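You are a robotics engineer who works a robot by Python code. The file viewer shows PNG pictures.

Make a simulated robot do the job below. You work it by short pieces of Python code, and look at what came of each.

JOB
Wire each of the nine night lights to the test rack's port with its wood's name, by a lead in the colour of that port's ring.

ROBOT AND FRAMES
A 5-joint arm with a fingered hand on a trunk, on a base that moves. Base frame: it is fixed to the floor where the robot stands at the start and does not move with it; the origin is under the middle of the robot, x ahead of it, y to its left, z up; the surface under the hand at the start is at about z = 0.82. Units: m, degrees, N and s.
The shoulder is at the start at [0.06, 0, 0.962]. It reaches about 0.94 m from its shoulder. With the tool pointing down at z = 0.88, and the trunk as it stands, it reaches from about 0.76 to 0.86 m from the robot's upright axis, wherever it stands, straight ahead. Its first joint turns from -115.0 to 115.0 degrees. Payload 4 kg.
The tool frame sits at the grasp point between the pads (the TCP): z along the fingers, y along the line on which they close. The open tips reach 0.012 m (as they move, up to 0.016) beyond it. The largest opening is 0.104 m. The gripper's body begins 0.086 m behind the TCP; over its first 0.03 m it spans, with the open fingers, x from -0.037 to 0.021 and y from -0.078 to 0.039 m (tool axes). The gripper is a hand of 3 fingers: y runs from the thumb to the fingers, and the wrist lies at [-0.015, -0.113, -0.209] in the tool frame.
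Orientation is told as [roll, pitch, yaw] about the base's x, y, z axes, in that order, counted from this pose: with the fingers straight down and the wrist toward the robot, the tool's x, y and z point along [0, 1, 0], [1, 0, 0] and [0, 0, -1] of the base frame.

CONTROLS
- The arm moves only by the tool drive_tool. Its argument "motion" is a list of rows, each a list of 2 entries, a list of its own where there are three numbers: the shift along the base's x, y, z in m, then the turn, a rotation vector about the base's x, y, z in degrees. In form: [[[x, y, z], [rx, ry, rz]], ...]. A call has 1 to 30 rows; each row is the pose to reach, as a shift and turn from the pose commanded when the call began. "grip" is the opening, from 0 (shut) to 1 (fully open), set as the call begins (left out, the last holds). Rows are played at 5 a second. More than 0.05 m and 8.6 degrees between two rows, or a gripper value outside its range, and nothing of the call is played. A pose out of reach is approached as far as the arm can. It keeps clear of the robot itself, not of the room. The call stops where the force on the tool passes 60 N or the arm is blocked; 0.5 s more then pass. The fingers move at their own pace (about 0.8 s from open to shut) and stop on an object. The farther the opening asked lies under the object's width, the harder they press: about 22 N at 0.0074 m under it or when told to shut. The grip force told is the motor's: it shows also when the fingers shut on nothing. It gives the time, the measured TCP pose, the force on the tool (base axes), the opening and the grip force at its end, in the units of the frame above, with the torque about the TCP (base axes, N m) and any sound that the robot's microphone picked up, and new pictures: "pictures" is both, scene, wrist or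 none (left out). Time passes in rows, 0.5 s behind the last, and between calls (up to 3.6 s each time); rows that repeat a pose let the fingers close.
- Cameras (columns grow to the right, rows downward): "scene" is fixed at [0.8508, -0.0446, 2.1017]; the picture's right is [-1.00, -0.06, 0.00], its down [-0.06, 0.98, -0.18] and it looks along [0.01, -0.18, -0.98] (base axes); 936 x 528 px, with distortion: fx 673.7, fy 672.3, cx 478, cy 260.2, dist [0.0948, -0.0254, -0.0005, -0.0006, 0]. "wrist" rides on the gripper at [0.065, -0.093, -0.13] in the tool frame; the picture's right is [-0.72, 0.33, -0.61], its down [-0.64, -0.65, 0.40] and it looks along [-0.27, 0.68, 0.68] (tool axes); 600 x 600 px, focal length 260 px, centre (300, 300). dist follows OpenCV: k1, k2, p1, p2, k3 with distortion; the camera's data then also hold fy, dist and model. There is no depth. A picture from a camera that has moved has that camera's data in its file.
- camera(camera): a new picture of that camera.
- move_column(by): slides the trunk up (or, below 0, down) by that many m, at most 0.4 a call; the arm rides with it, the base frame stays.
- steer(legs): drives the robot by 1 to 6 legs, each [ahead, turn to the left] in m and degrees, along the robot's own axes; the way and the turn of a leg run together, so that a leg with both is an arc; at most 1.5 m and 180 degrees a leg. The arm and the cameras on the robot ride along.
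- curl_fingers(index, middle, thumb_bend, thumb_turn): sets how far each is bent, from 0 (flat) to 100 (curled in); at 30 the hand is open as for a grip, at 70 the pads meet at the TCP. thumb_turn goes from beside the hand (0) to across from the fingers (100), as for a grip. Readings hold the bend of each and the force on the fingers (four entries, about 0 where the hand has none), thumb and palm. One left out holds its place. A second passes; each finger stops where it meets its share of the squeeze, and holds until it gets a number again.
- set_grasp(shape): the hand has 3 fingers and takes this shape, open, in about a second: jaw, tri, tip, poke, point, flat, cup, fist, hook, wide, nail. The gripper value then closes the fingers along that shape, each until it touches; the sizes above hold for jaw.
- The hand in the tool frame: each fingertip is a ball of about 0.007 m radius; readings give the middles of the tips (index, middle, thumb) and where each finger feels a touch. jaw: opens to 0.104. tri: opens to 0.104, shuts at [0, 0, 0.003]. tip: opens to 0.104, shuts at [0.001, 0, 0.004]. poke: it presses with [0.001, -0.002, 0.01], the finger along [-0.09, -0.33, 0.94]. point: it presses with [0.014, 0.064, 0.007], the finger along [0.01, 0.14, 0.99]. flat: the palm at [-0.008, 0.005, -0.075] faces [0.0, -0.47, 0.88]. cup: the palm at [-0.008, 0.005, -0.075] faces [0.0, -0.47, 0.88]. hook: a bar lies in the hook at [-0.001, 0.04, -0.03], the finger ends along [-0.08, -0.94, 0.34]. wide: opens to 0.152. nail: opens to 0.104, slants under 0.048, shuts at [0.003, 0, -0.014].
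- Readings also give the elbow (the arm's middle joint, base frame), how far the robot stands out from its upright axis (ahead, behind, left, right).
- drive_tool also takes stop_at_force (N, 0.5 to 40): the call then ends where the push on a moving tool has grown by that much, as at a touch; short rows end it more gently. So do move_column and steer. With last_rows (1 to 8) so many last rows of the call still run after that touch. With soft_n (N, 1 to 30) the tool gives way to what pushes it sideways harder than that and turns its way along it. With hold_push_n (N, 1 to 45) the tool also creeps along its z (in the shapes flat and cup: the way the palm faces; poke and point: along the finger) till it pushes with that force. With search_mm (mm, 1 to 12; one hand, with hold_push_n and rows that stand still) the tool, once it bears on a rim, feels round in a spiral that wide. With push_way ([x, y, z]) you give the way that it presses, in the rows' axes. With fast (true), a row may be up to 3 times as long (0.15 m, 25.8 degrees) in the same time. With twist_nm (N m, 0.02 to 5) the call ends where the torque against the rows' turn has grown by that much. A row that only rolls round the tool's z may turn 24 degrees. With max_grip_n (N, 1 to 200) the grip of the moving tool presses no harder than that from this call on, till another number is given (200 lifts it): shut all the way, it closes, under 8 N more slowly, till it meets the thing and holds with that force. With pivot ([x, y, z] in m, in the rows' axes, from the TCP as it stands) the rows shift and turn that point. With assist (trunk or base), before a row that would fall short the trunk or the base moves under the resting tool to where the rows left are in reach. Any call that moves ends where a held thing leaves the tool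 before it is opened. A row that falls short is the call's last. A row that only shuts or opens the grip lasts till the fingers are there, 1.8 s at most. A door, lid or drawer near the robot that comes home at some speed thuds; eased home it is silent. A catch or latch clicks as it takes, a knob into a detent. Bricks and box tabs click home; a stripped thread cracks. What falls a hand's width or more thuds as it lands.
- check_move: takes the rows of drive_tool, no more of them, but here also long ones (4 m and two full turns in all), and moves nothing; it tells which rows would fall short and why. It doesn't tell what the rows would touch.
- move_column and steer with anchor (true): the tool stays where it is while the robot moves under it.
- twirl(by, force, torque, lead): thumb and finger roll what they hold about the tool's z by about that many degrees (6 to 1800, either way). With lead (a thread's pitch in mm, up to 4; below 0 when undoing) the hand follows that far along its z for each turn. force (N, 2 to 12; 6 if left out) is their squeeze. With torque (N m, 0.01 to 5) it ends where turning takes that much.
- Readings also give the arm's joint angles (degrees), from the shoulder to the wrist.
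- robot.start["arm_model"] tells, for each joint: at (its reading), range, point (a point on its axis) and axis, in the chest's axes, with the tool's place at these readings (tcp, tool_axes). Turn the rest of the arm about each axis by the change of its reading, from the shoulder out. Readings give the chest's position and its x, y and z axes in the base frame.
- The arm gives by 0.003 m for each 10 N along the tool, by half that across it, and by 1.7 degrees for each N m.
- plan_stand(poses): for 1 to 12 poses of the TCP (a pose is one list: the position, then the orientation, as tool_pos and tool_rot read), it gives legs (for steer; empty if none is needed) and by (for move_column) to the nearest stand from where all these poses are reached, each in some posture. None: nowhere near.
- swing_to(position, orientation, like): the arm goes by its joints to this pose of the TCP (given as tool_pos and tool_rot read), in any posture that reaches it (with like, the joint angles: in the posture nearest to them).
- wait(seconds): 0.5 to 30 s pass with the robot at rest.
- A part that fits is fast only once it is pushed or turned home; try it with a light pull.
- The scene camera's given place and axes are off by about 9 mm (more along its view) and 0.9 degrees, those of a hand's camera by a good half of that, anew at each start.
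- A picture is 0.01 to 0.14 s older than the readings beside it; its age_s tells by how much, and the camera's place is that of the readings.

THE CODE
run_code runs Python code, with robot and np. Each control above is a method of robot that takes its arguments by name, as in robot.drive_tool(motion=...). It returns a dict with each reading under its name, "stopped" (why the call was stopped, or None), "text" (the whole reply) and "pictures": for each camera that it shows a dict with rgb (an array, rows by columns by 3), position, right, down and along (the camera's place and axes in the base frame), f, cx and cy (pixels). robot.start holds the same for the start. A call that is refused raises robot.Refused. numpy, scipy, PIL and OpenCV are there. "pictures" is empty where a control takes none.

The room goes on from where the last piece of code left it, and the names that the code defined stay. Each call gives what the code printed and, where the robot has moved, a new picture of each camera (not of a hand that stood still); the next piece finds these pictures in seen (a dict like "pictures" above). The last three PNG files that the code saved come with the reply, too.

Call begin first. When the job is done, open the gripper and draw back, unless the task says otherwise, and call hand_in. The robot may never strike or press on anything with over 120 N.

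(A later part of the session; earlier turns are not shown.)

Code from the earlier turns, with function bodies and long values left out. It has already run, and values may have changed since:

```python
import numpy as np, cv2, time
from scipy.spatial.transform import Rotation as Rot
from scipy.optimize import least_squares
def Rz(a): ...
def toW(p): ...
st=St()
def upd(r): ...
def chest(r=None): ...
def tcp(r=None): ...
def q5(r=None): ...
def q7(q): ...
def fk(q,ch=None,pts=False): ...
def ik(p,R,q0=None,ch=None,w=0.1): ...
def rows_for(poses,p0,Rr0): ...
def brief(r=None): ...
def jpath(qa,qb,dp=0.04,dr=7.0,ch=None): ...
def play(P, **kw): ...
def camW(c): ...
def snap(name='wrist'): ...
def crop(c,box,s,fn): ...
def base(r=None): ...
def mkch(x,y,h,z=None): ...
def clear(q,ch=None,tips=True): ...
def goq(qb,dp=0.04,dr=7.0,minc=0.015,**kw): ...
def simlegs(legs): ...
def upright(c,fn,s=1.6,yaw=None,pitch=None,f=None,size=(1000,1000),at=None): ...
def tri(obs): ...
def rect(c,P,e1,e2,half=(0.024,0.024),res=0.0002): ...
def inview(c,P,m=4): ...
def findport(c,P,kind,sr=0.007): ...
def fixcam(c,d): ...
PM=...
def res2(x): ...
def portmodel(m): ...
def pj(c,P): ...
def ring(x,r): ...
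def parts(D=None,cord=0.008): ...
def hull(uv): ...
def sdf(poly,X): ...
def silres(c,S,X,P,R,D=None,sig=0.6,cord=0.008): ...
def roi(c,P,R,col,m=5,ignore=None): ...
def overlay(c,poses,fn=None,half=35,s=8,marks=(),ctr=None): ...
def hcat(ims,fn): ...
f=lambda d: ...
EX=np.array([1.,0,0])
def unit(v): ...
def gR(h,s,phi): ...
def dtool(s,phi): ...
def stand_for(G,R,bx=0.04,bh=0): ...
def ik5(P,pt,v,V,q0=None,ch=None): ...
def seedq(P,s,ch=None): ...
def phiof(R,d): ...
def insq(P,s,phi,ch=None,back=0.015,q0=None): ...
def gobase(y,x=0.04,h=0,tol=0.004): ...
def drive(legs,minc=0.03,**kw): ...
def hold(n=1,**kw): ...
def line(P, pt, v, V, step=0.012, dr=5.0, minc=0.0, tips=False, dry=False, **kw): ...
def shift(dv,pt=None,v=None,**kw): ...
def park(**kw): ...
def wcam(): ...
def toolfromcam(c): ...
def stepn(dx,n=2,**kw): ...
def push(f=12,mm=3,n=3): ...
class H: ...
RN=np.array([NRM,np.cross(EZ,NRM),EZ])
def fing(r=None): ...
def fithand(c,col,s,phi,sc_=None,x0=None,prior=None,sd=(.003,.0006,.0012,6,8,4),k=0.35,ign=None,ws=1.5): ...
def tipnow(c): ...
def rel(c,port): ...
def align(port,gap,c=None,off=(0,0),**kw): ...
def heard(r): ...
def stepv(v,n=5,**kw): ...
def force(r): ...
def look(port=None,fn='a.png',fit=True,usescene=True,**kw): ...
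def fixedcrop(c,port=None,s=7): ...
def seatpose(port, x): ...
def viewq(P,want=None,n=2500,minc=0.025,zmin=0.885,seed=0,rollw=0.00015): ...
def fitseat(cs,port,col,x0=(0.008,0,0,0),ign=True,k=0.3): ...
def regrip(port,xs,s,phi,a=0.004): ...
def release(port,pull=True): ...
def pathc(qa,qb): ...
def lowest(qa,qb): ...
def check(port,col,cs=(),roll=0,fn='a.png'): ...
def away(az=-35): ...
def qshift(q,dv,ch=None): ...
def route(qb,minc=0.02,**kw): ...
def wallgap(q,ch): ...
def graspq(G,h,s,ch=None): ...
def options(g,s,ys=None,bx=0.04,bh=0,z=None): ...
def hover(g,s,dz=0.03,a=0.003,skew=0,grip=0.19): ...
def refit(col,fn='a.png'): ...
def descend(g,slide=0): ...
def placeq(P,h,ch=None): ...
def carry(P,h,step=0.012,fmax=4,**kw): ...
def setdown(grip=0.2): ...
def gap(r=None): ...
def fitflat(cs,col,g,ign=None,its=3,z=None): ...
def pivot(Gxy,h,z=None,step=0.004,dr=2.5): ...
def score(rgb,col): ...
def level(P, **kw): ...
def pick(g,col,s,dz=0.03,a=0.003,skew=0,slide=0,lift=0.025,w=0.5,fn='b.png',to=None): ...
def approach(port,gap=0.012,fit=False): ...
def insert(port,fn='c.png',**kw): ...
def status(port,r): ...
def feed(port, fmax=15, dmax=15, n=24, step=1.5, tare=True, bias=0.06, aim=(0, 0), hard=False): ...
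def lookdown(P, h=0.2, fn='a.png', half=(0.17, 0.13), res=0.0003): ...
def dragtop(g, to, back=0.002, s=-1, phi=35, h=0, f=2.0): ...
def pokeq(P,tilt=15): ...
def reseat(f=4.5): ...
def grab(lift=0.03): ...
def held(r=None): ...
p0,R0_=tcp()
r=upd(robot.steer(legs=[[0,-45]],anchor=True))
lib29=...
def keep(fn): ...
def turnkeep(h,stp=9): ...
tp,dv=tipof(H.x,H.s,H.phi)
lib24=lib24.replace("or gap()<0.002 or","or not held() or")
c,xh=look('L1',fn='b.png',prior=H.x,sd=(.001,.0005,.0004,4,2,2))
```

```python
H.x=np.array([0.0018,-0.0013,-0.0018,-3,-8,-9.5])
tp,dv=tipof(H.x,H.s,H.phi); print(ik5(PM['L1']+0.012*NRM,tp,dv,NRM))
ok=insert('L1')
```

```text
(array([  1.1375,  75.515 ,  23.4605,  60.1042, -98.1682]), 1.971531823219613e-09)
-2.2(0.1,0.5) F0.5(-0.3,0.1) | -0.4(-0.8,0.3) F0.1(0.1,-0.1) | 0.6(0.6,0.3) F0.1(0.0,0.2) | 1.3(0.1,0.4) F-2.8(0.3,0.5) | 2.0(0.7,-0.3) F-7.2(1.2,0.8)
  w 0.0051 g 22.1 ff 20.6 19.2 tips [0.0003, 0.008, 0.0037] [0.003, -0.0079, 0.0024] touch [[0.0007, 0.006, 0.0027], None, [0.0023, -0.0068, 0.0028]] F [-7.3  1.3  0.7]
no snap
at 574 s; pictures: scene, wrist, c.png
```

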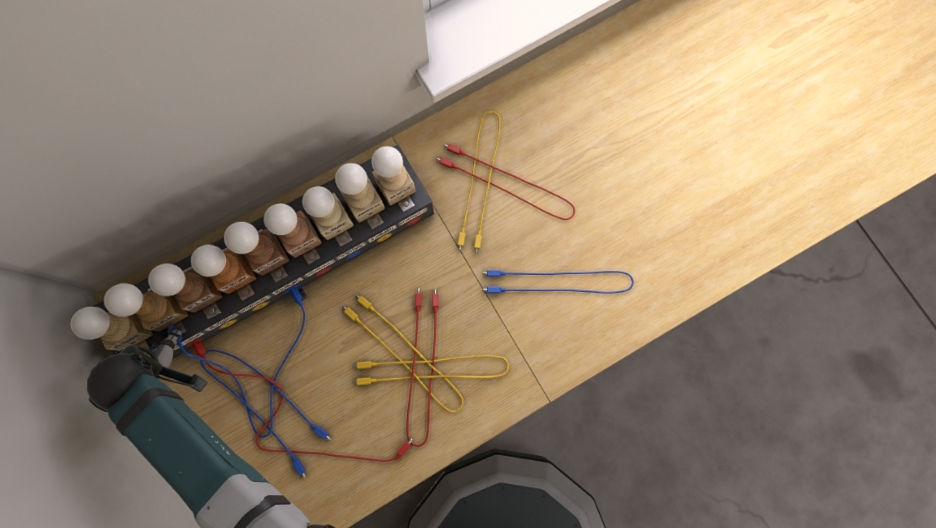

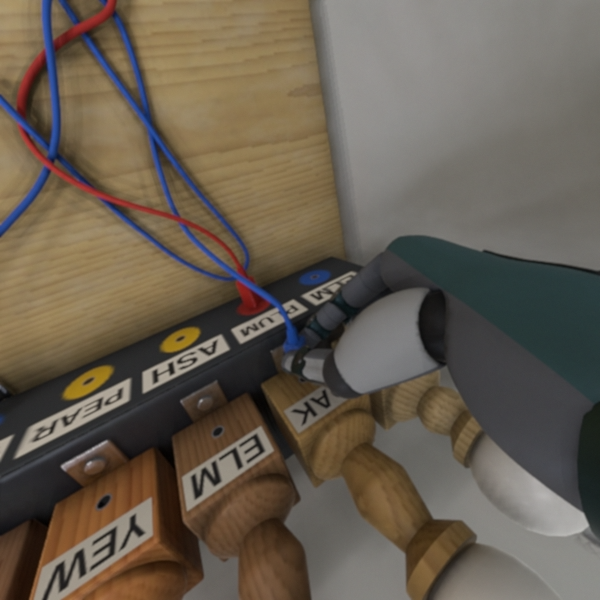

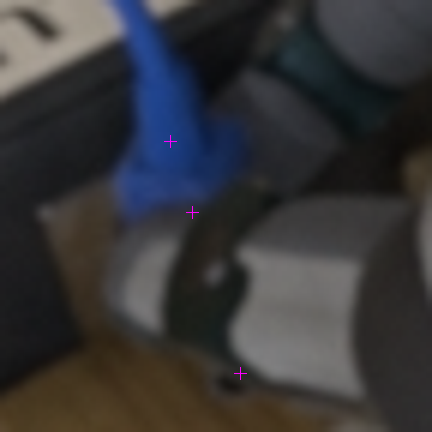

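```python
lib30=r'''
def servo(port,goal,tol=0.5,n=3):
    for k in range(n):
        c=wcam(); e=rel(c,port)[0]; d=np.array(goal)-e
        if np.abs(d).max()<tol: break
        stepv(d*(1 if k==0 else 0.7),2)
def peck(port,offs,fm=2.8):
    for o in offs:
        F,e,c,_=status(port,hold(2))
        if e[0]>-1.5: stepv([-2-e[0]+min(F[0],0)*0.45,0,0],2,grip=0,max_grip_n=12)
        servo(port,[-1.8,*o]); log=[]; e=rel(wcam(),port)[0]
        for k in range(8):
            r=stepv([1.1,*np.clip(-0.6*(e[1:]-o),-0.6,0.6)],4); F,e,c,t=status(port,r); log.append(t)
            if F[0]<-fm or e[0]>4: break
        print(o,' | '.join(log[-4:]))
        if e[0]+0.5*F[0]>1.4: return o
    return None
'''
open('/workdir/lib30.py','w').write(lib30); exec(lib30)
o=peck('L1',[(0.7,2.3),(0,-2.3)]); print(o); fing()
c,xh=look('L1',fn='b.png',prior=H.x,sd=(.001,.0005,.0004,4,3,3))
```

```text
(0.7, 2.3) 2.7(0.4,2.4) F0.1(-0.1,-0.3) | 3.5(0.9,3.7) F-1.9(-0.4,0.6) | 3.8(0.6,3.3) F-2.6(-0.1,1.2) | 4.7(0.7,2.8) F-3.4(0.3,1.1)
(0.7, 2.3)
  w 0.0046 g 12.3 ff 11.1 11.5 tips [0.0031, 0.0078, 0.0034] [0.0029, -0.0086, 0.0034] touch [[0.0033, 0.0062, 0.0043], None, [0.0041, -0.0063, 0.0027]] F [-3.5  0.4  1. ]
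a,l,u [-2.8 -3.8 -2. ] r,p,y [ -0.3 -11.7 -14.3] 0.192
tip [ 0.5 -2.1  7.5] yaw,pitch [-1.5  5.8] ['P0', 'P2', 'L2', 'P3', 'L3']
at 583 s; pictures: scene, wrist, b.png
```

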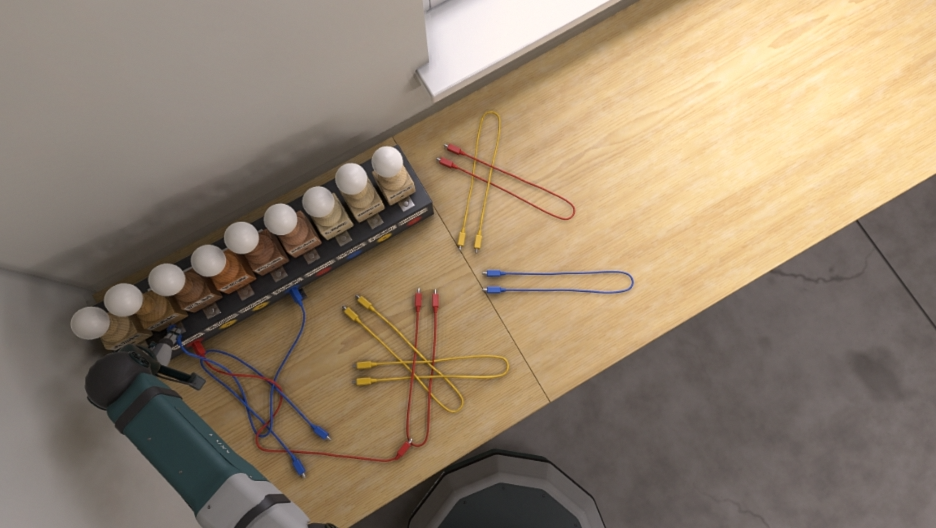

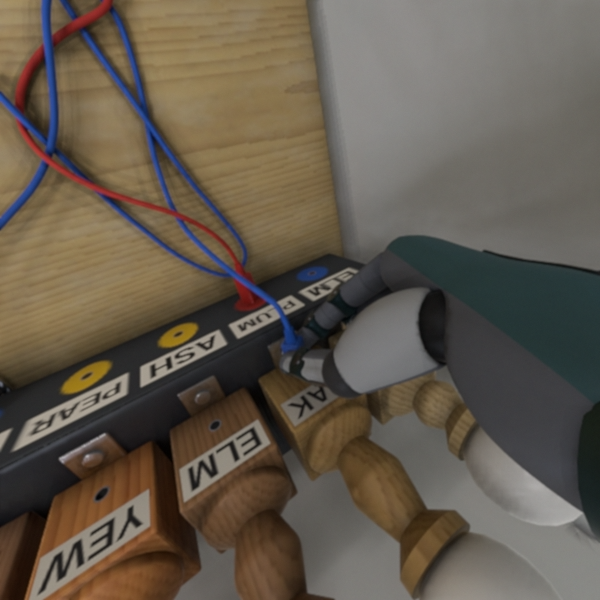

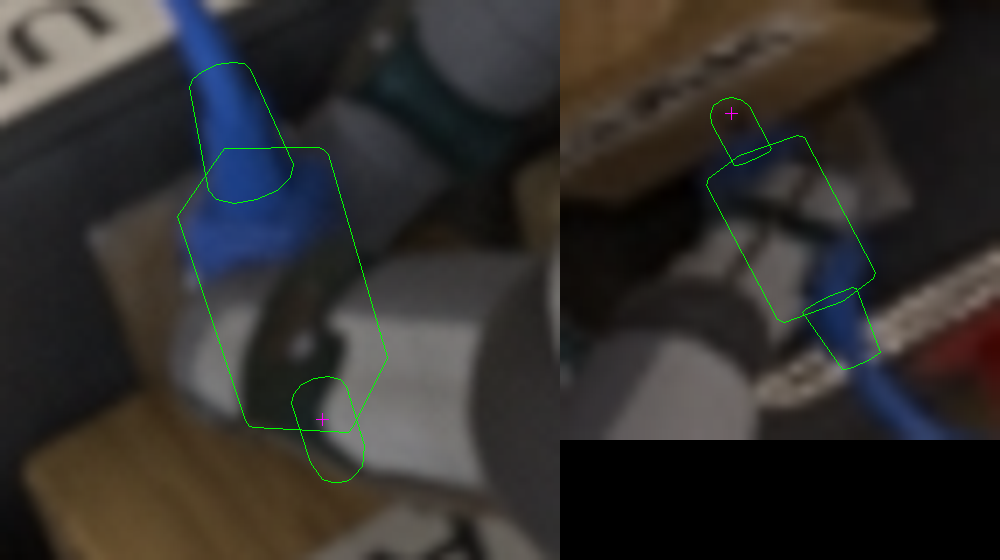

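```python
H.x=np.array([0.0016,-0.001,-0.0017,-5,-1.5,-6.5]); c=wcam(); e=rel(c,'L1'); print(e)
align('L1',-e[0][0]/1000+0.0005,c,step=0.002,dr=1.5,minc=-0.005); print(status('L1',hold(4))[3])
ok=feed('L1',tare=False); fixedcrop(wcam(),'L1',s=6).save('c.png'); print(ok)
```

```text
(array([4.2906, 0.2831, 0.0567]), array([-1.9245, -7.0505]))
3.9(0.0,-0.8) F-1.4(0.1,0.4)
4.1(0.3,-0.6) F-3.4(-0.2,0.5) | 5.0(-0.2,-0.2) F-6.3(-0.3,1.0) | 5.9(-0.0,-0.0) F-8.2(-0.5,0.9) | 6.3(-0.0,-0.2) F-9.1(-0.4,0.9) | 8.6(-0.0,0.1) F-8.1(-0.1,0.9) | 10.5(-0.1,0.0) F-8.2(-0.2,1.4) {'heard': 'snap'} | 10.9(0.1,0.3) F-11.3(-0.5,2.4)
  w 0.0042 g 21.5 ff 21.6 23.1 tips [0.0016, 0.0085, 0.0044] [0.0013, -0.0076, 0.0028] touch [[0.0023, 0.0058, 0.0045], None, [0.0017, -0.0061, 0.0033]] F [-11.4  -0.3   2.3]
True
at 593 s; pictures: scene, wrist, c.png
```

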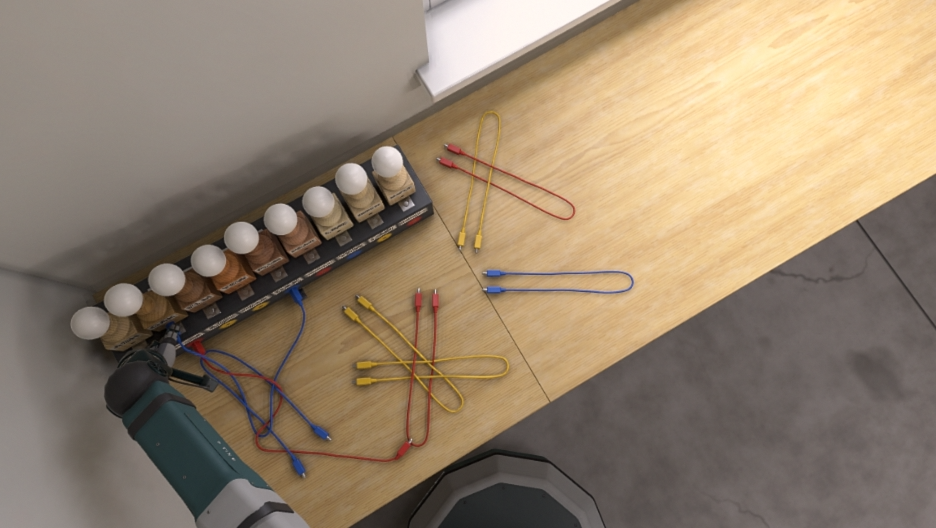

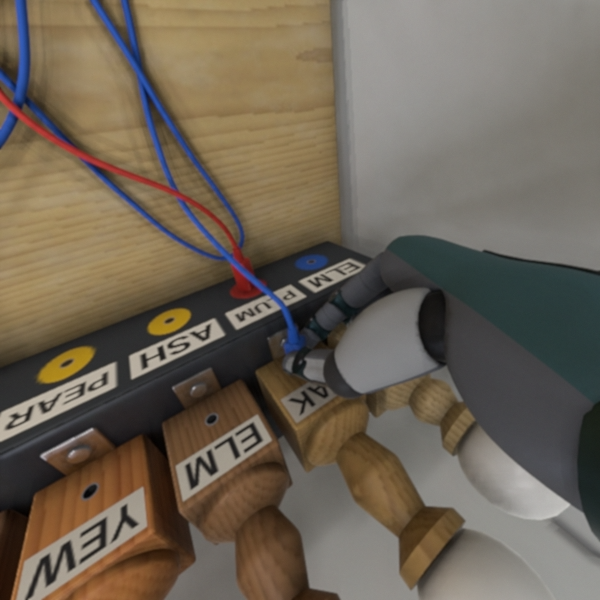

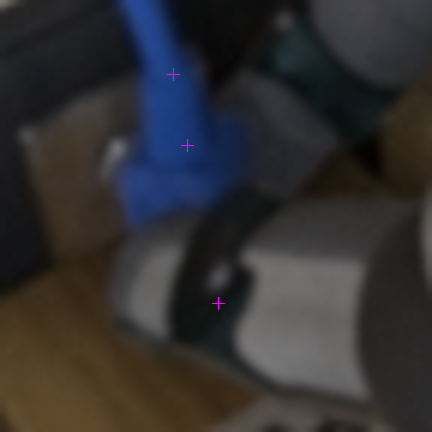

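```python
r=stepv([1.0,0,0.3],4); print(status('L1',r)[3])
c1=release('L1'); check('L1','b',[c1],-36)
away(); L=survey('b.png',Y=(0.7,1.2))
```

```text
11.1(0.2,0.3) F-12.5(-0.3,2.6)
light pull [ 1.8 -1.   1.2] {}
L1 depth 9.3 roll -45 pitch -3.2 yaw 3.0 0.189
0 r 0.4733 0.8271 -72 0.86 | 1 y 0.6394 0.8151 64 0.9 | 2 y 0.7400 0.7593 21 0.9 | 3 y 0.7344 0.7912 17 0.88 | 4 y 0.6142 0.8303 64 0.87 | 5 b 0.5448 1.0014 -178 0.97 | 6 b 0.5759 0.9404 -157 0.93 |
at 610 s; pictures: scene, wrist, a.png, b.png
```

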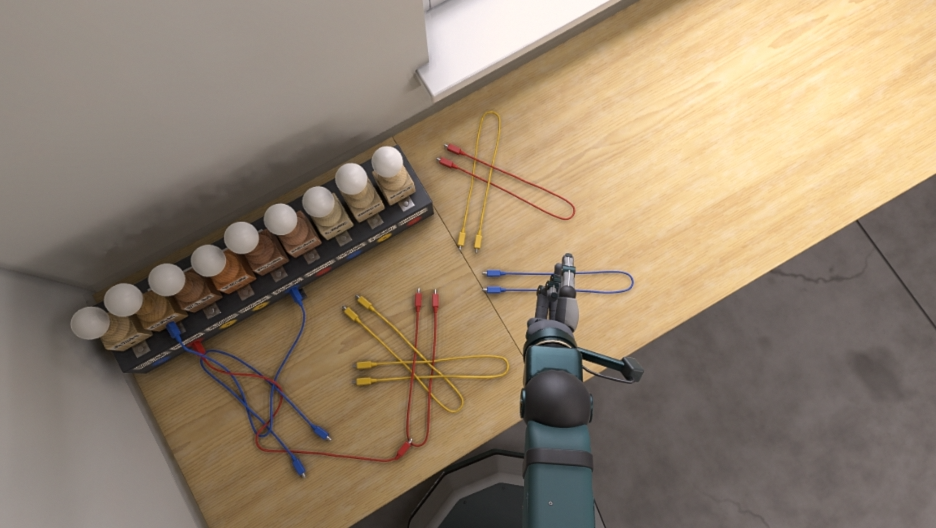

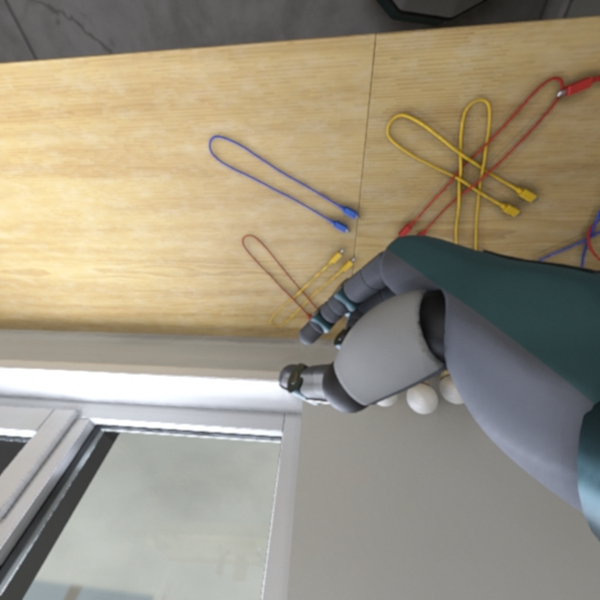

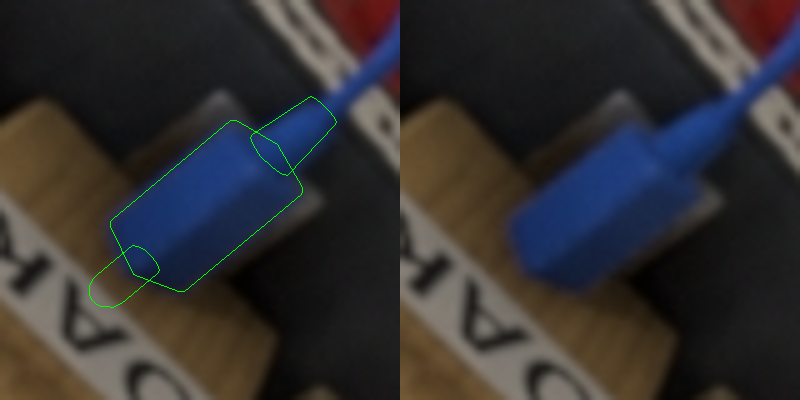

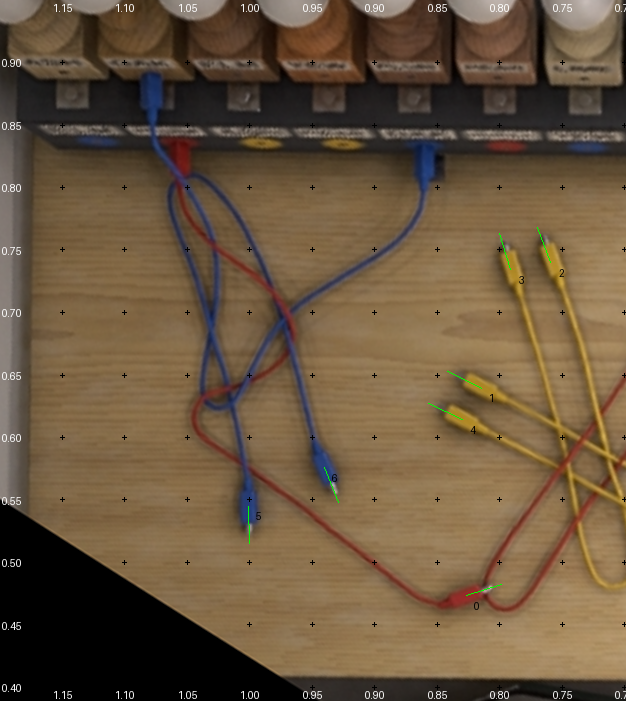

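```python
lib31=r'''
def pokeq(P,tilt,it):
    def mk(y): return np.array([y[0],y[1],y[2],142.9-tilt-y[1]-y[2],0])
    def f(y): a,b=fk(mk(y)); return a+b@it-P
    r=least_squares(f,[seedq(P,1)[0],40,80],bounds=([-112,-18,15],[112,155,147]))
    if r.cost>1e-7: raise Exception('poke: no reach')
    return mk(r.x)
def pokepath(pts,tilt=5,z=0.8285):
    # the stretched index comes down at pts[0] and slides over the bench along the rest
    it=np.array([0.014,0.064,0.0005]); P=[np.r_[p,z] for p in pts]
    route(pokeq(P[0]+[0,0,0.06],tilt,it)); goq(pokeq(P[0]+[0,0,0.018],tilt,it),minc=-0.01,dp=0.015); hold(1)
    p,R=tcp(); r=shift(P[0]-(p+R@it),pt=it,step=0.004,stop_at_force=2.5,minc=-0.03); p,R=tcp(); print('down',((p+R@it-P[0])*1000).round(1),r['finger forces'][0],r['stopped'])
    qs=[q5()]; pf,Rf=fk(q5()); off=pf+Rf@it-(p+R@it)
    for a,b in zip(P[:-1],P[1:]):
        n=int(np.ceil(np.linalg.norm(b-a)/0.004)); qs+=[pokeq(a+(b-a)*k/n+off,tilt,it) for k in range(1,n+1)]
    r=play([fk(q) for q in qs]); print('end',r['finger forces'][0],toW(r['ft_force']).round(1))
    shift([0,0,0.05],pt=it,step=0.012,minc=-0.03)
def arcpts(g,h1,r=0.031,hinge=0.023):
    sg=np.sign(h1-g[2]); Hn=np.array(g[:2])-hinge*(Rz(g[2])@EX)[:2]
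    pts=[Hn+(Rz(g[2])@np.array([r,-sg*0.019,0]))[:2]]
    for h in np.linspace(g[2],h1,6)[1:]: pts.append(Hn+(Rz(h)@np.array([r,-sg*0.0118,0]))[:2])
    return pts
def shape(s,grip=None):
    upd(robot.set_grasp(shape=s))
    if grip: hold(grip=grip,max_grip_n=200)
'''
open('/workdir/lib31.py','w').write(lib31); exec(lib31)
shape('point')
g5=L[5][1].copy(); g5[2]+=360
pokepath(arcpts(g5,115)); pokepath(arcpts(L[6][1],-100))
away(); shape('tip',0.19); L=survey('b.png',Y=(0.75,1.2))
```

```text
Traceback (most recent call last):
  File "code80", line 31, in <module>
    pokepath(arcpts(g5,115)); pokepath(arcpts(L[6][1],-100))
    ~~~~~~~~^^^^^^^^^^^^^^^^
Exception: poke: no reach
at 612 s; pictures: scene, wrist
```

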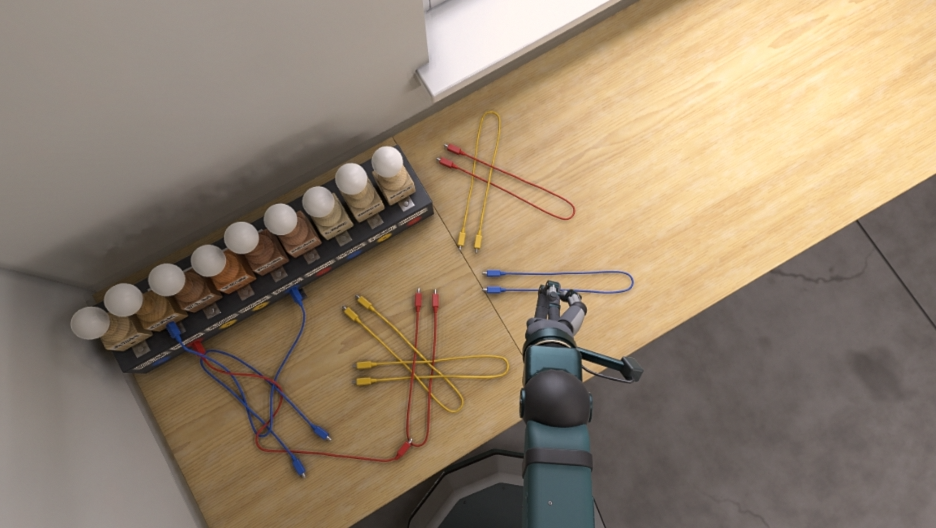

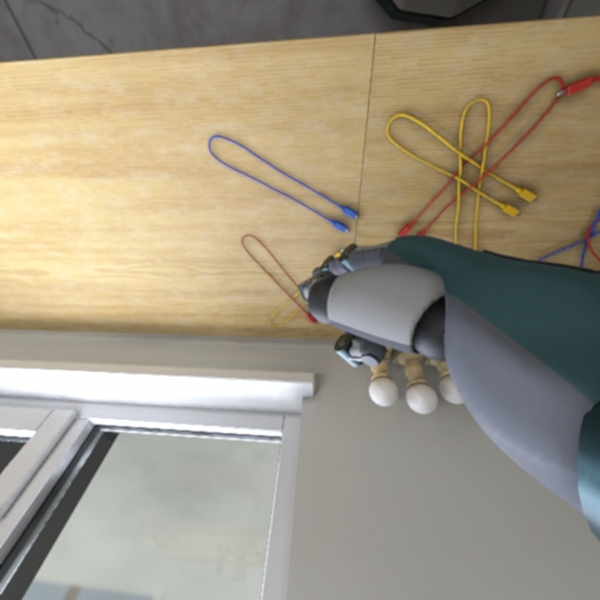

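```python
pokepath(arcpts(g5,115),tilt=-18); pokepath(arcpts(L[6][1],-100),tilt=-18)
away(); shape('tip',0.19); L=survey('b.png',Y=(0.75,1.2))
```

```text
down [1.1 0.5 1.6] 0.0 None
end 0.1 [-0.4 -0.1  0.8]
down [0.2 0.9 0.8] 0.0 None
end 0.2 [ 0.5 -1.1  0.7]
0 r 0.4733 0.8271 -72 0.86 | 1 y 0.6394 0.8151 64 0.9 | 2 y 0.7402 0.7593 21 0.9 | 3 y 0.7344 0.7912 17 0.88 | 4 y 0.6143 0.8303 64 0.87 | 5 b 0.5468 1.0364 151 0.96 | 6 b 0.5879 0.9132 -146 0.92 |
at 637 s; pictures: scene, wrist, b.png
```

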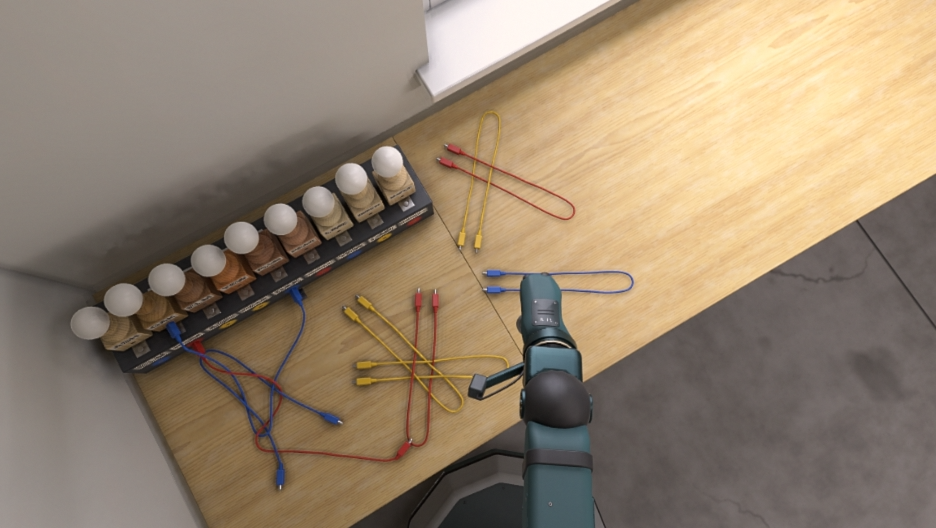

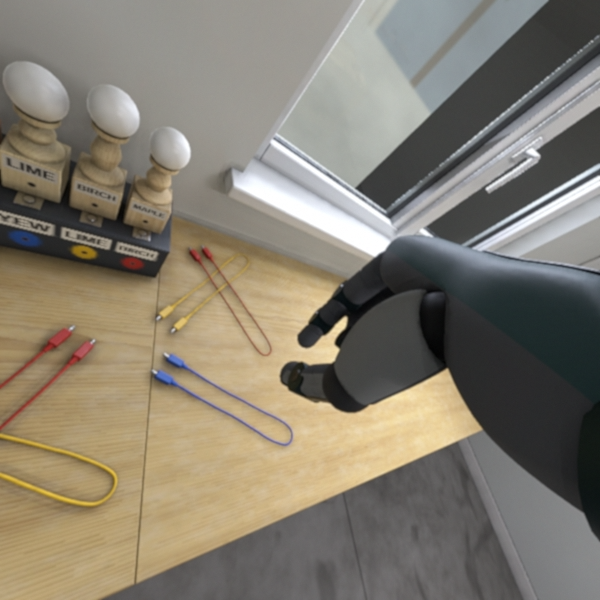

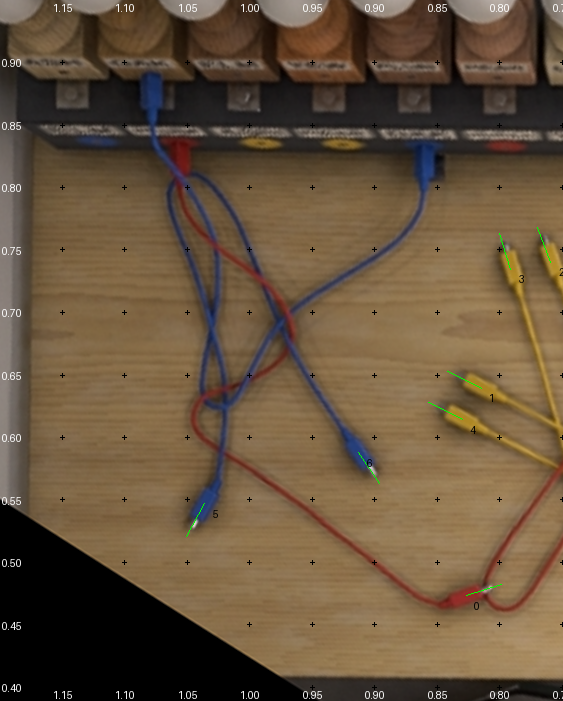

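```python
g=L[5][1]; options(g,1)
hover(g,1,dz=0.03,a=0.003); g2=refit('b'); 
```

```text
None (array([ -6.,  38., 133., -39., -46.]), np.float64(-31.6), (0.0128, 'bench', 10))
hover [ -6.  33. 134. -35. -46.] phi -31.9
refit [  0.5484   1.035  152.6135] d [ 1.6 -1.4  1.4] 0.202 4
at 642 s; pictures: scene, wrist, a.png
```

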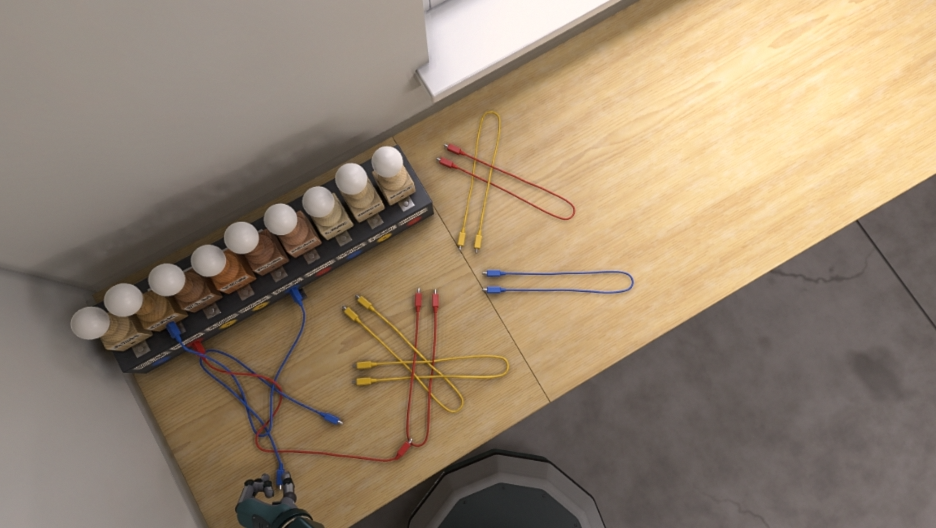

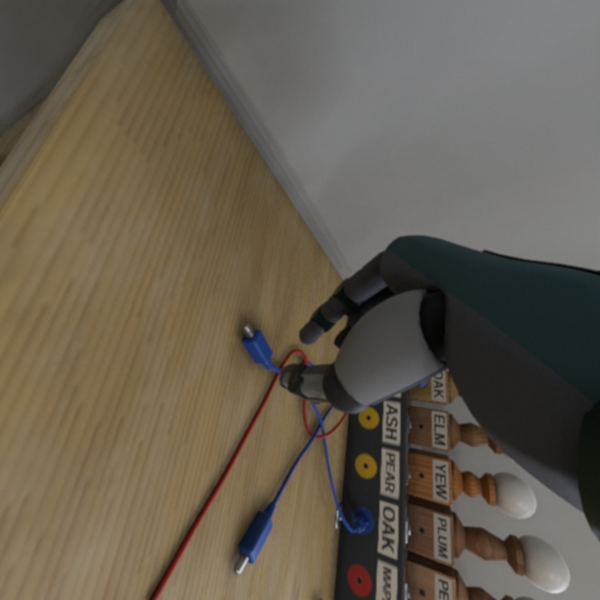

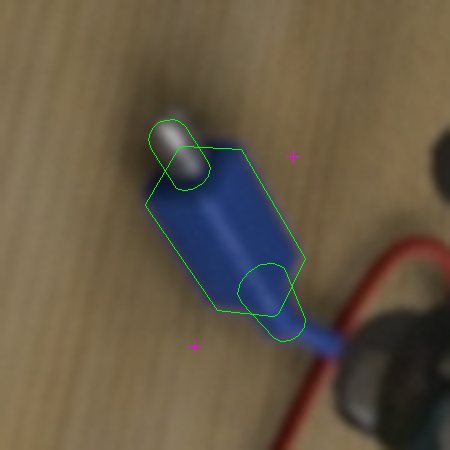

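```python
descend(g+0.3*(g2-g)); hold(3,grip=0,max_grip_n=6); fing()
pivot([0.535,1.065],125,z=0.8294); pivot([0.545,1.095],100); pivot([0.575,1.112],76)
grab(0.025); H.xp=np.r_[H.x[:3],0,0,0]
c,xh=look(None,fn='b.png',prior=H.xp,sd=(.002,.001,.0008,8,8,8)); H.x=xh
```

```text
down k 4 err along,left,up [1.  0.5 0.9] [1.5, 0.0, 0.0, 0.0, 0.0, 0.1]
  w 0.0068 g 5.7 ff 8.5 5.5 tips [0.0014, 0.0112, 0.0042] [-0.0004, -0.0121, 0.0029] touch [[0.0026, 0.0082, 0.0073], None, [-0.0003, -0.006, 0.0027]] F [0.3 0.5 2.6]
pivot phi -6.1 [0.5356 1.0639 0.8295]
  w 0.0065 g 5.5 ff 8.6 5.7 tips [0.001, 0.0102, 0.0043] [-0.0004, -0.0121, 0.0029] touch [[0.0008, 0.0077, 0.0077], None, [0.0003, -0.0064, 0.0032]] F [ 0.5 -1.9  3.8]
pivot phi 13.7 [0.545  1.0959 0.8288]
  w 0.0072 g 2.9 ff 4.1 3.0 tips [-0.0003, 0.0129, 0.0039] [0.0012, -0.0114, 0.003] touch [[-0.0012, 0.0088, 0.0059], None, [0.0, -0.0058, 0.0032]] F [-0.8 -0.4  1.9]
pivot phi 40.0 [0.576  1.1121 0.83  ]
  w 0.008 g 2.7 ff 1.7 2.0 tips [0.0014, 0.0096, 0.0045] [0.0, -0.0114, 0.0015] touch [[0.001, 0.006, 0.0043], None, [0.0011, -0.0057, 0.0034]] F [ 0.8 -0.1  0.4]
  w 0.0082 g 5.5 ff 4.1 4.1 tips [0.0014, 0.0096, 0.0045] [-0.0004, -0.0095, 0.0016] touch [[0.001, 0.0071, 0.0038], None, [-0.0004, -0.0048, 0.0021]] F [ 0.3 -0.6 -0.2]
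a,l,u [ 0.9  0.7 -0.3] r,p,y [ 2.  -4.7  0.8] 0.12
at 660 s; pictures: scene, wrist, b.png
```

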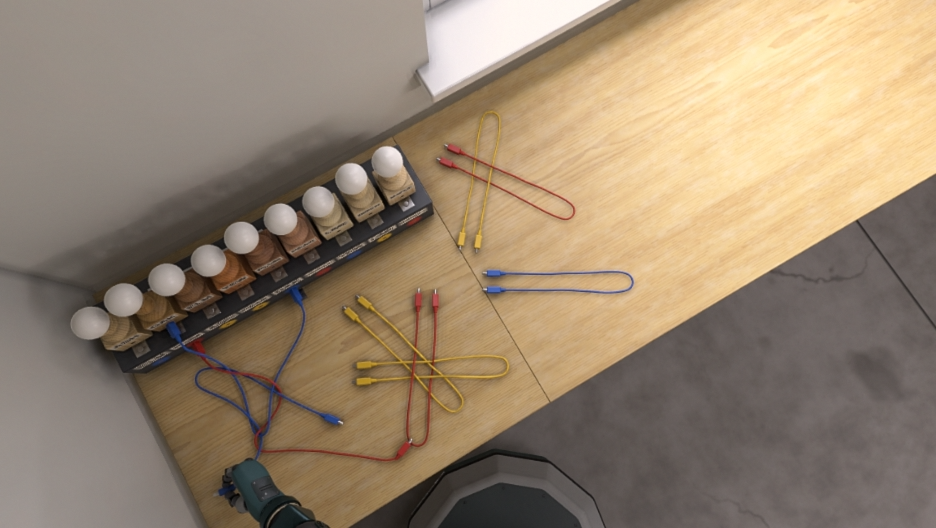

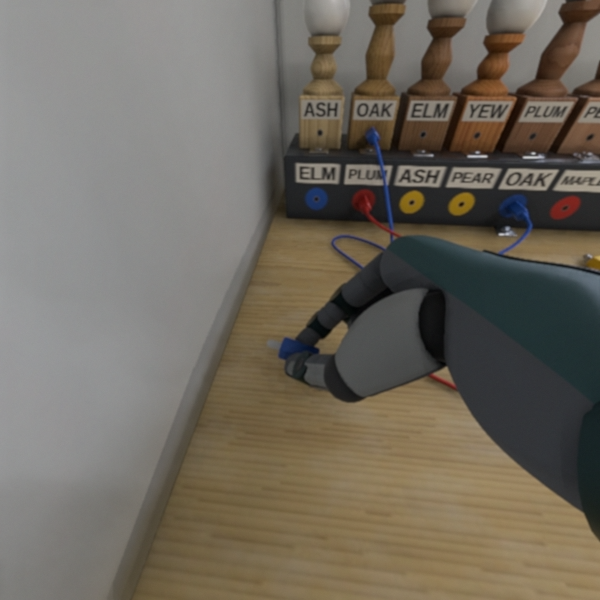

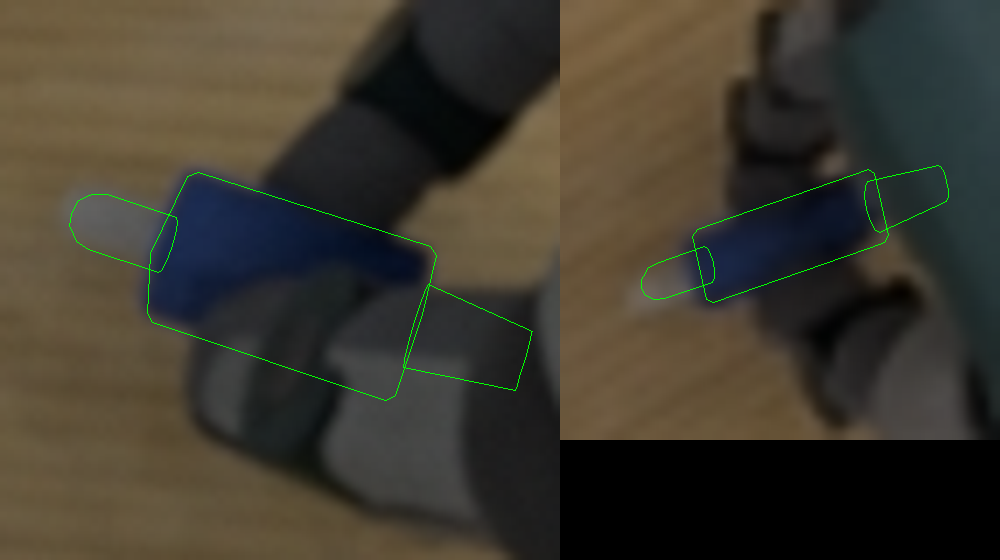

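```python
c,xh=look(None,fn=None,prior=np.r_[0.002,0,-0.0025,0,-2,0],sd=(.002,.001,.0006,8,3,5),usescene=False); H.x=xh
carry([0.63,1.12,0.86],35,step=0.008); carry([0.70,1.118,0.86],10,step=0.008)
c,xh=look(None,fn='b.png',prior=H.x,sd=(.002,.001,.0006,8,3,5),usescene=False)
```

```text
a,l,u [ 1.6 -0.8 -2.4] r,p,y [ 5.7 -3.2 -0.7] 0.117
carried F [-0.1 -0.3 -0.4] w 0.0082 
carried F [ 0.4 -0.7  0.6] w 0.0082 
a,l,u [ 2.  -1.8 -2.3] r,p,y [ 5.  -2.5 -0.4] 0.119
at 664 s; pictures: scene, wrist, b.png
```

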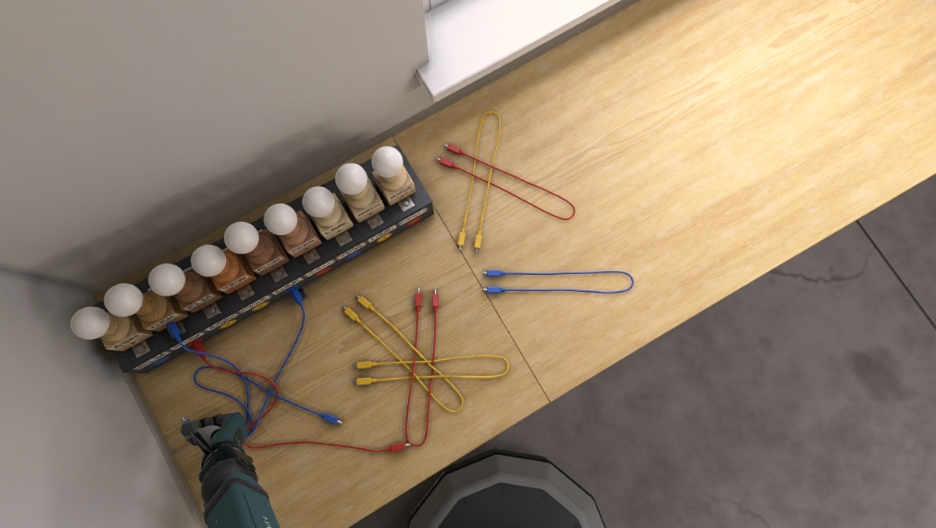

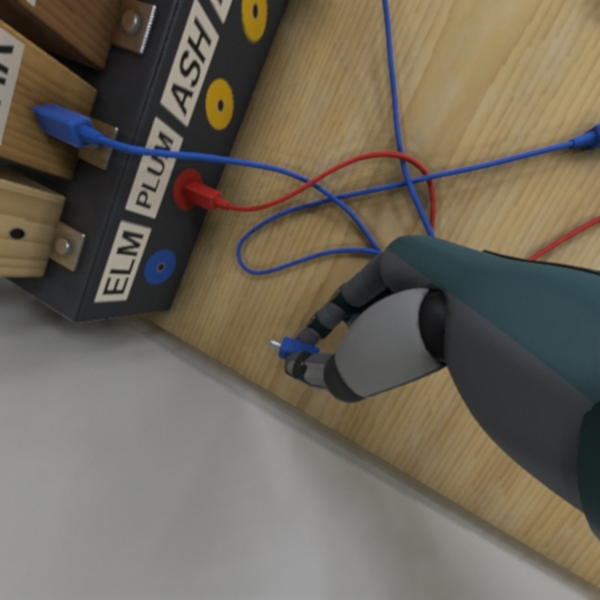

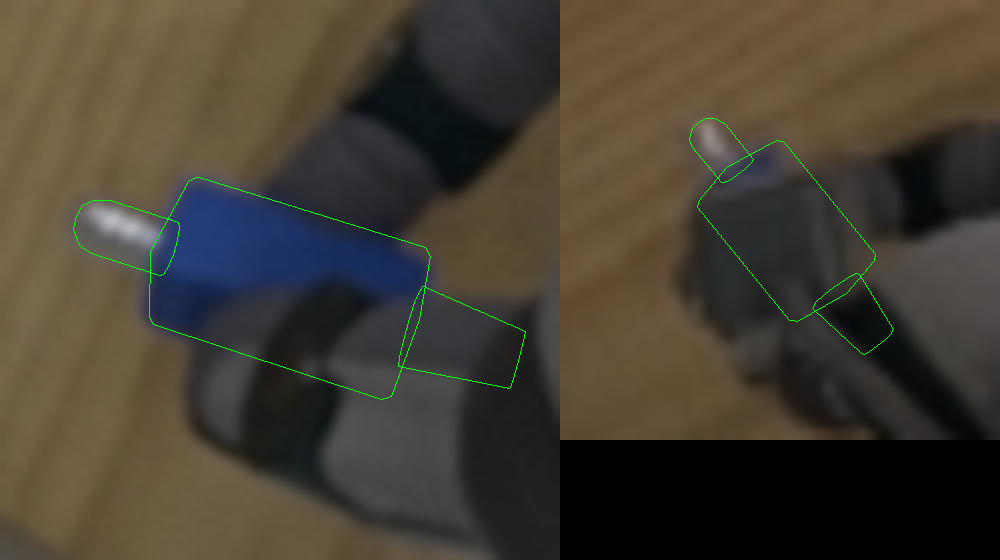

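```python
H.x=(xh+H.x)/2
hold(2,grip=0,max_grip_n=14)
approach('P0',0.014); c,xh=look('P0',fn='b.png',prior=H.x,sd=(.002,.001,.0005,6,2,4),usescene=False); H.x=xh
```

```text
at port q [ -0.8  57.9  78.8  11.9 138.9] roll 56
  w 0.007 g 6.5 ff 5.1 4.9 tips [0.0014, 0.0096, 0.0045] [-0.0004, -0.0093, 0.0009] touch [[0.0007, 0.007, 0.0041], None, [0.0016, -0.0051, 0.0017]] F [-0.1 -0.5 -0.2]
a,l,u [ 2.5 -1.7 -2.1] r,p,y [ 5.8 -5.6  1.1] 0.106
tip [-13.8  -0.7  -1.3] yaw,pitch [-1.3  2.7] ['L0', 'L2']
at 668 s; pictures: scene, wrist, b.png
```

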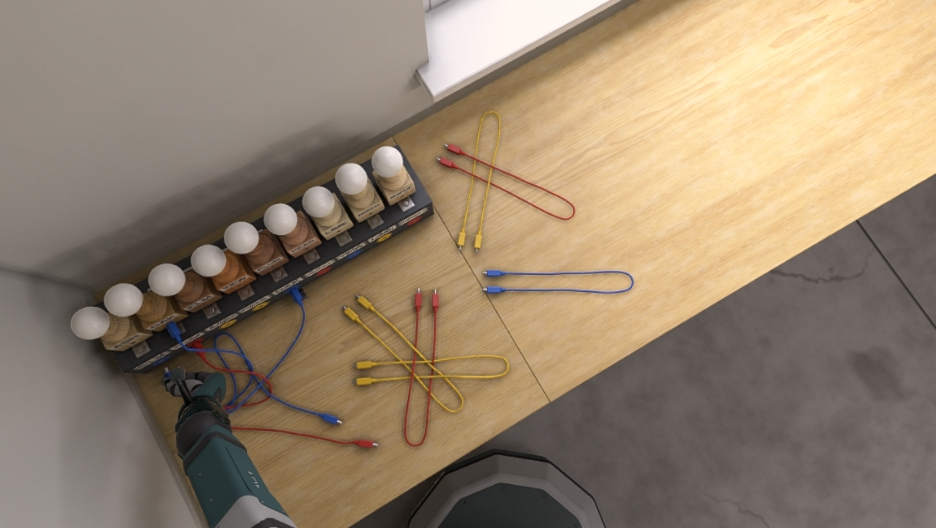

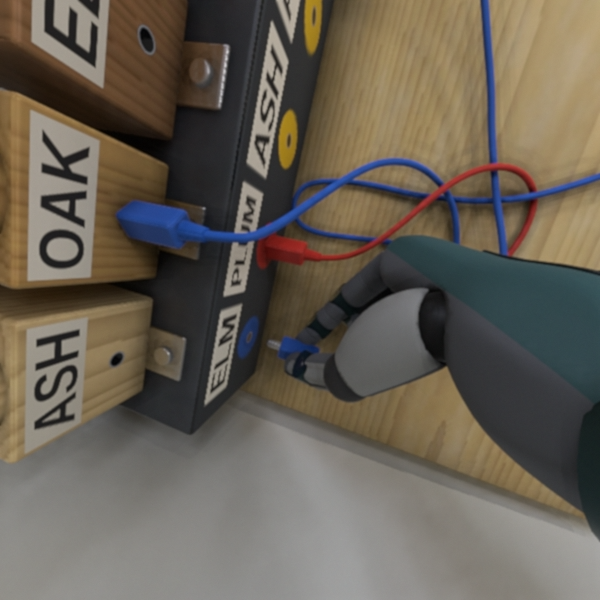

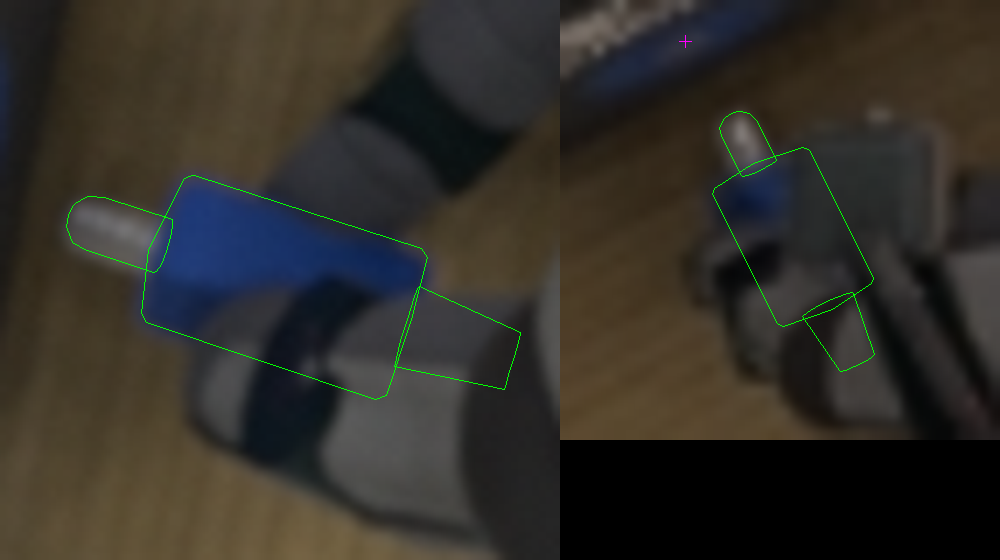

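```python
lib32=r'''
def retilt(port):
    # the tip is in the hole: turn the plug's estimate about the pinch so that it says so
    c=wcam(); e=rel(c,port)[0]; p_,R_=toolfromcam(c); dh=gR(0,H.s,H.phi)@(R_.T@(np.r_[0,-e[1:]]@RN/1000)); arm=H.x[0]+0.0225
    H.x=H.x+np.array([0,dh[1]/arm*H.x[0],dh[2]/arm*H.x[0],0,-np.degrees(dh[2]/arm),np.degrees(dh[1]/arm)]); print('retilt',showx(H.x)); return c,e
def insert(port,offs=((0,0),(0,2.6),(0,-2.6)),fn='c.png',**kw):
    align(port,0.005,step=0.005,minc=-0.004); H.F0=force(hold(9))
    o=peck(port,offs)
    if o is None: print('MISSED'); stepv([-4,0,0],2); return False
    if np.hypot(*o)>1:
        c,e=retilt(port); align(port,-e[0]/1000+0.0005,c,step=0.002,dr=1.5,minc=-0.005); hold(3)
    ok=feed(port,tare=False,**kw); fixedcrop(wcam(),port,s=5).save(fn); print('SNAP' if ok else 'no snap'); return ok
def finish(port,Y=(0.55,1.2),chk=True):
    if force(st.r)[0]>-12: r=stepv([1.0,0,0],4); print(status(port,r)[3])
    ro=np.degrees(np.arcsin(-tcp()[1][2,1]))*H.s; c1=release(port)
    if chk: check(port,H.col,[c1],ro)
    away(); return survey('b.png',Y=Y)
'''
open('/workdir/lib32.py','w').write(lib32); exec(lib32)
H.x=np.array([0.0024,-0.0016,-0.0022,5,-4,-0.2])
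ok=insert('P0')
```

```text
(0, 0) 0.2(0.2,0.2) F0.2(-0.4,-0.3) | 1.1(-0.4,0.2) F-0.8(-0.1,0.1) | 1.6(0.1,-0.5) F-2.7(-0.1,-0.2) | 2.3(-0.2,-0.9) F-4.5(0.2,-0.3)
(0, 2.6) 0.0(-0.1,3.0) F-0.2(-0.0,0.1) | 0.9(-0.6,1.8) F-0.2(0.1,-0.2) | 1.8(-0.2,2.6) F-1.6(0.1,0.1) | 2.1(0.2,2.6) F-2.9(-0.2,-0.4)
(0, -2.6) 0.5(-0.1,-2.1) F-0.0(-0.3,0.0) | 1.4(-0.6,-2.4) F-0.0(-0.4,-0.0) | 2.4(-0.2,-2.4) F-1.7(-0.1,-0.3) | 2.6(0.0,-3.2) F-3.1(-0.1,-1.2)
MISSED
at 693 s; pictures: scene, wrist
```

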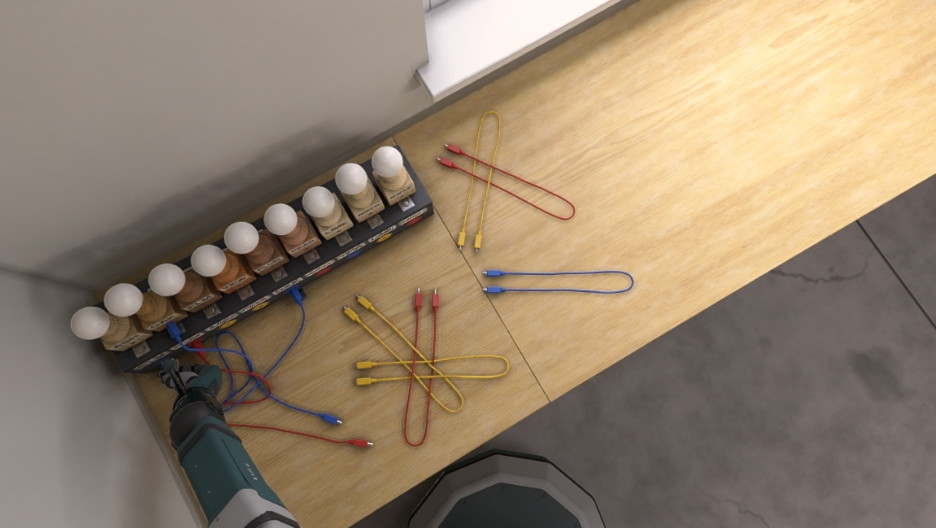

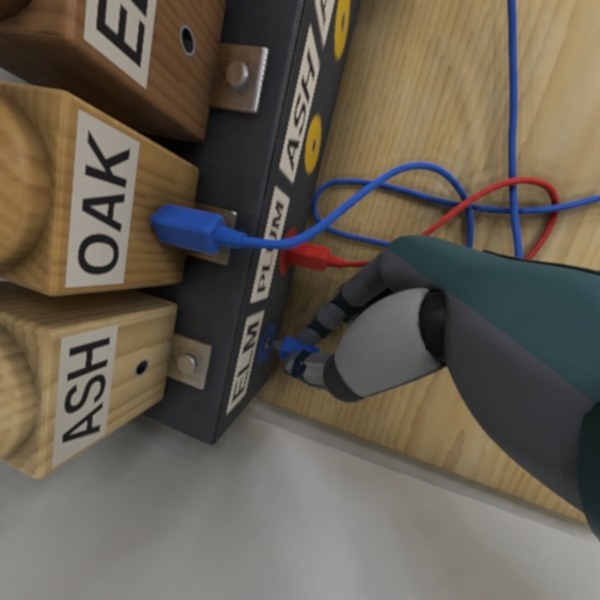

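```python
c=wcam(); xh,e=fithand(c,'b',H.s,H.phi,None,prior=H.x,sd=(.002,.001,.0005,6,2,4)); print(showx(xh),rel(c,'P0'),c['ob'],c.get('e'))
p_,R_=toolfromcam(c); P1_,R1_=inhand(xh,H.s,H.phi); Pw,Rw=p_+R_@P1_,R_@R1_
mk=[PM['P0']]+list(PM['P0']+ring(0,0.0153)@RN)
hcat([overlay(c,[(Pw,Rw)],half=26,s=12,ctr=PM['P0'],marks=mk),overlay(c,[],half=26,s=12,ctr=PM['P0'])],'a.png')
```

```text
a,l,u [ 2.2 -1.3 -1.5] r,p,y [ 7.4 -6.   0.2] (array([ 0.2925, -0.4873, -2.664 ]), array([-0.0703,  0.0963])) ['L0', 'L2'] [ 0.0002 -0.0009 -0.0001 -0.0009 -0.      0.0003]
at 693 s; pictures: a.png
```

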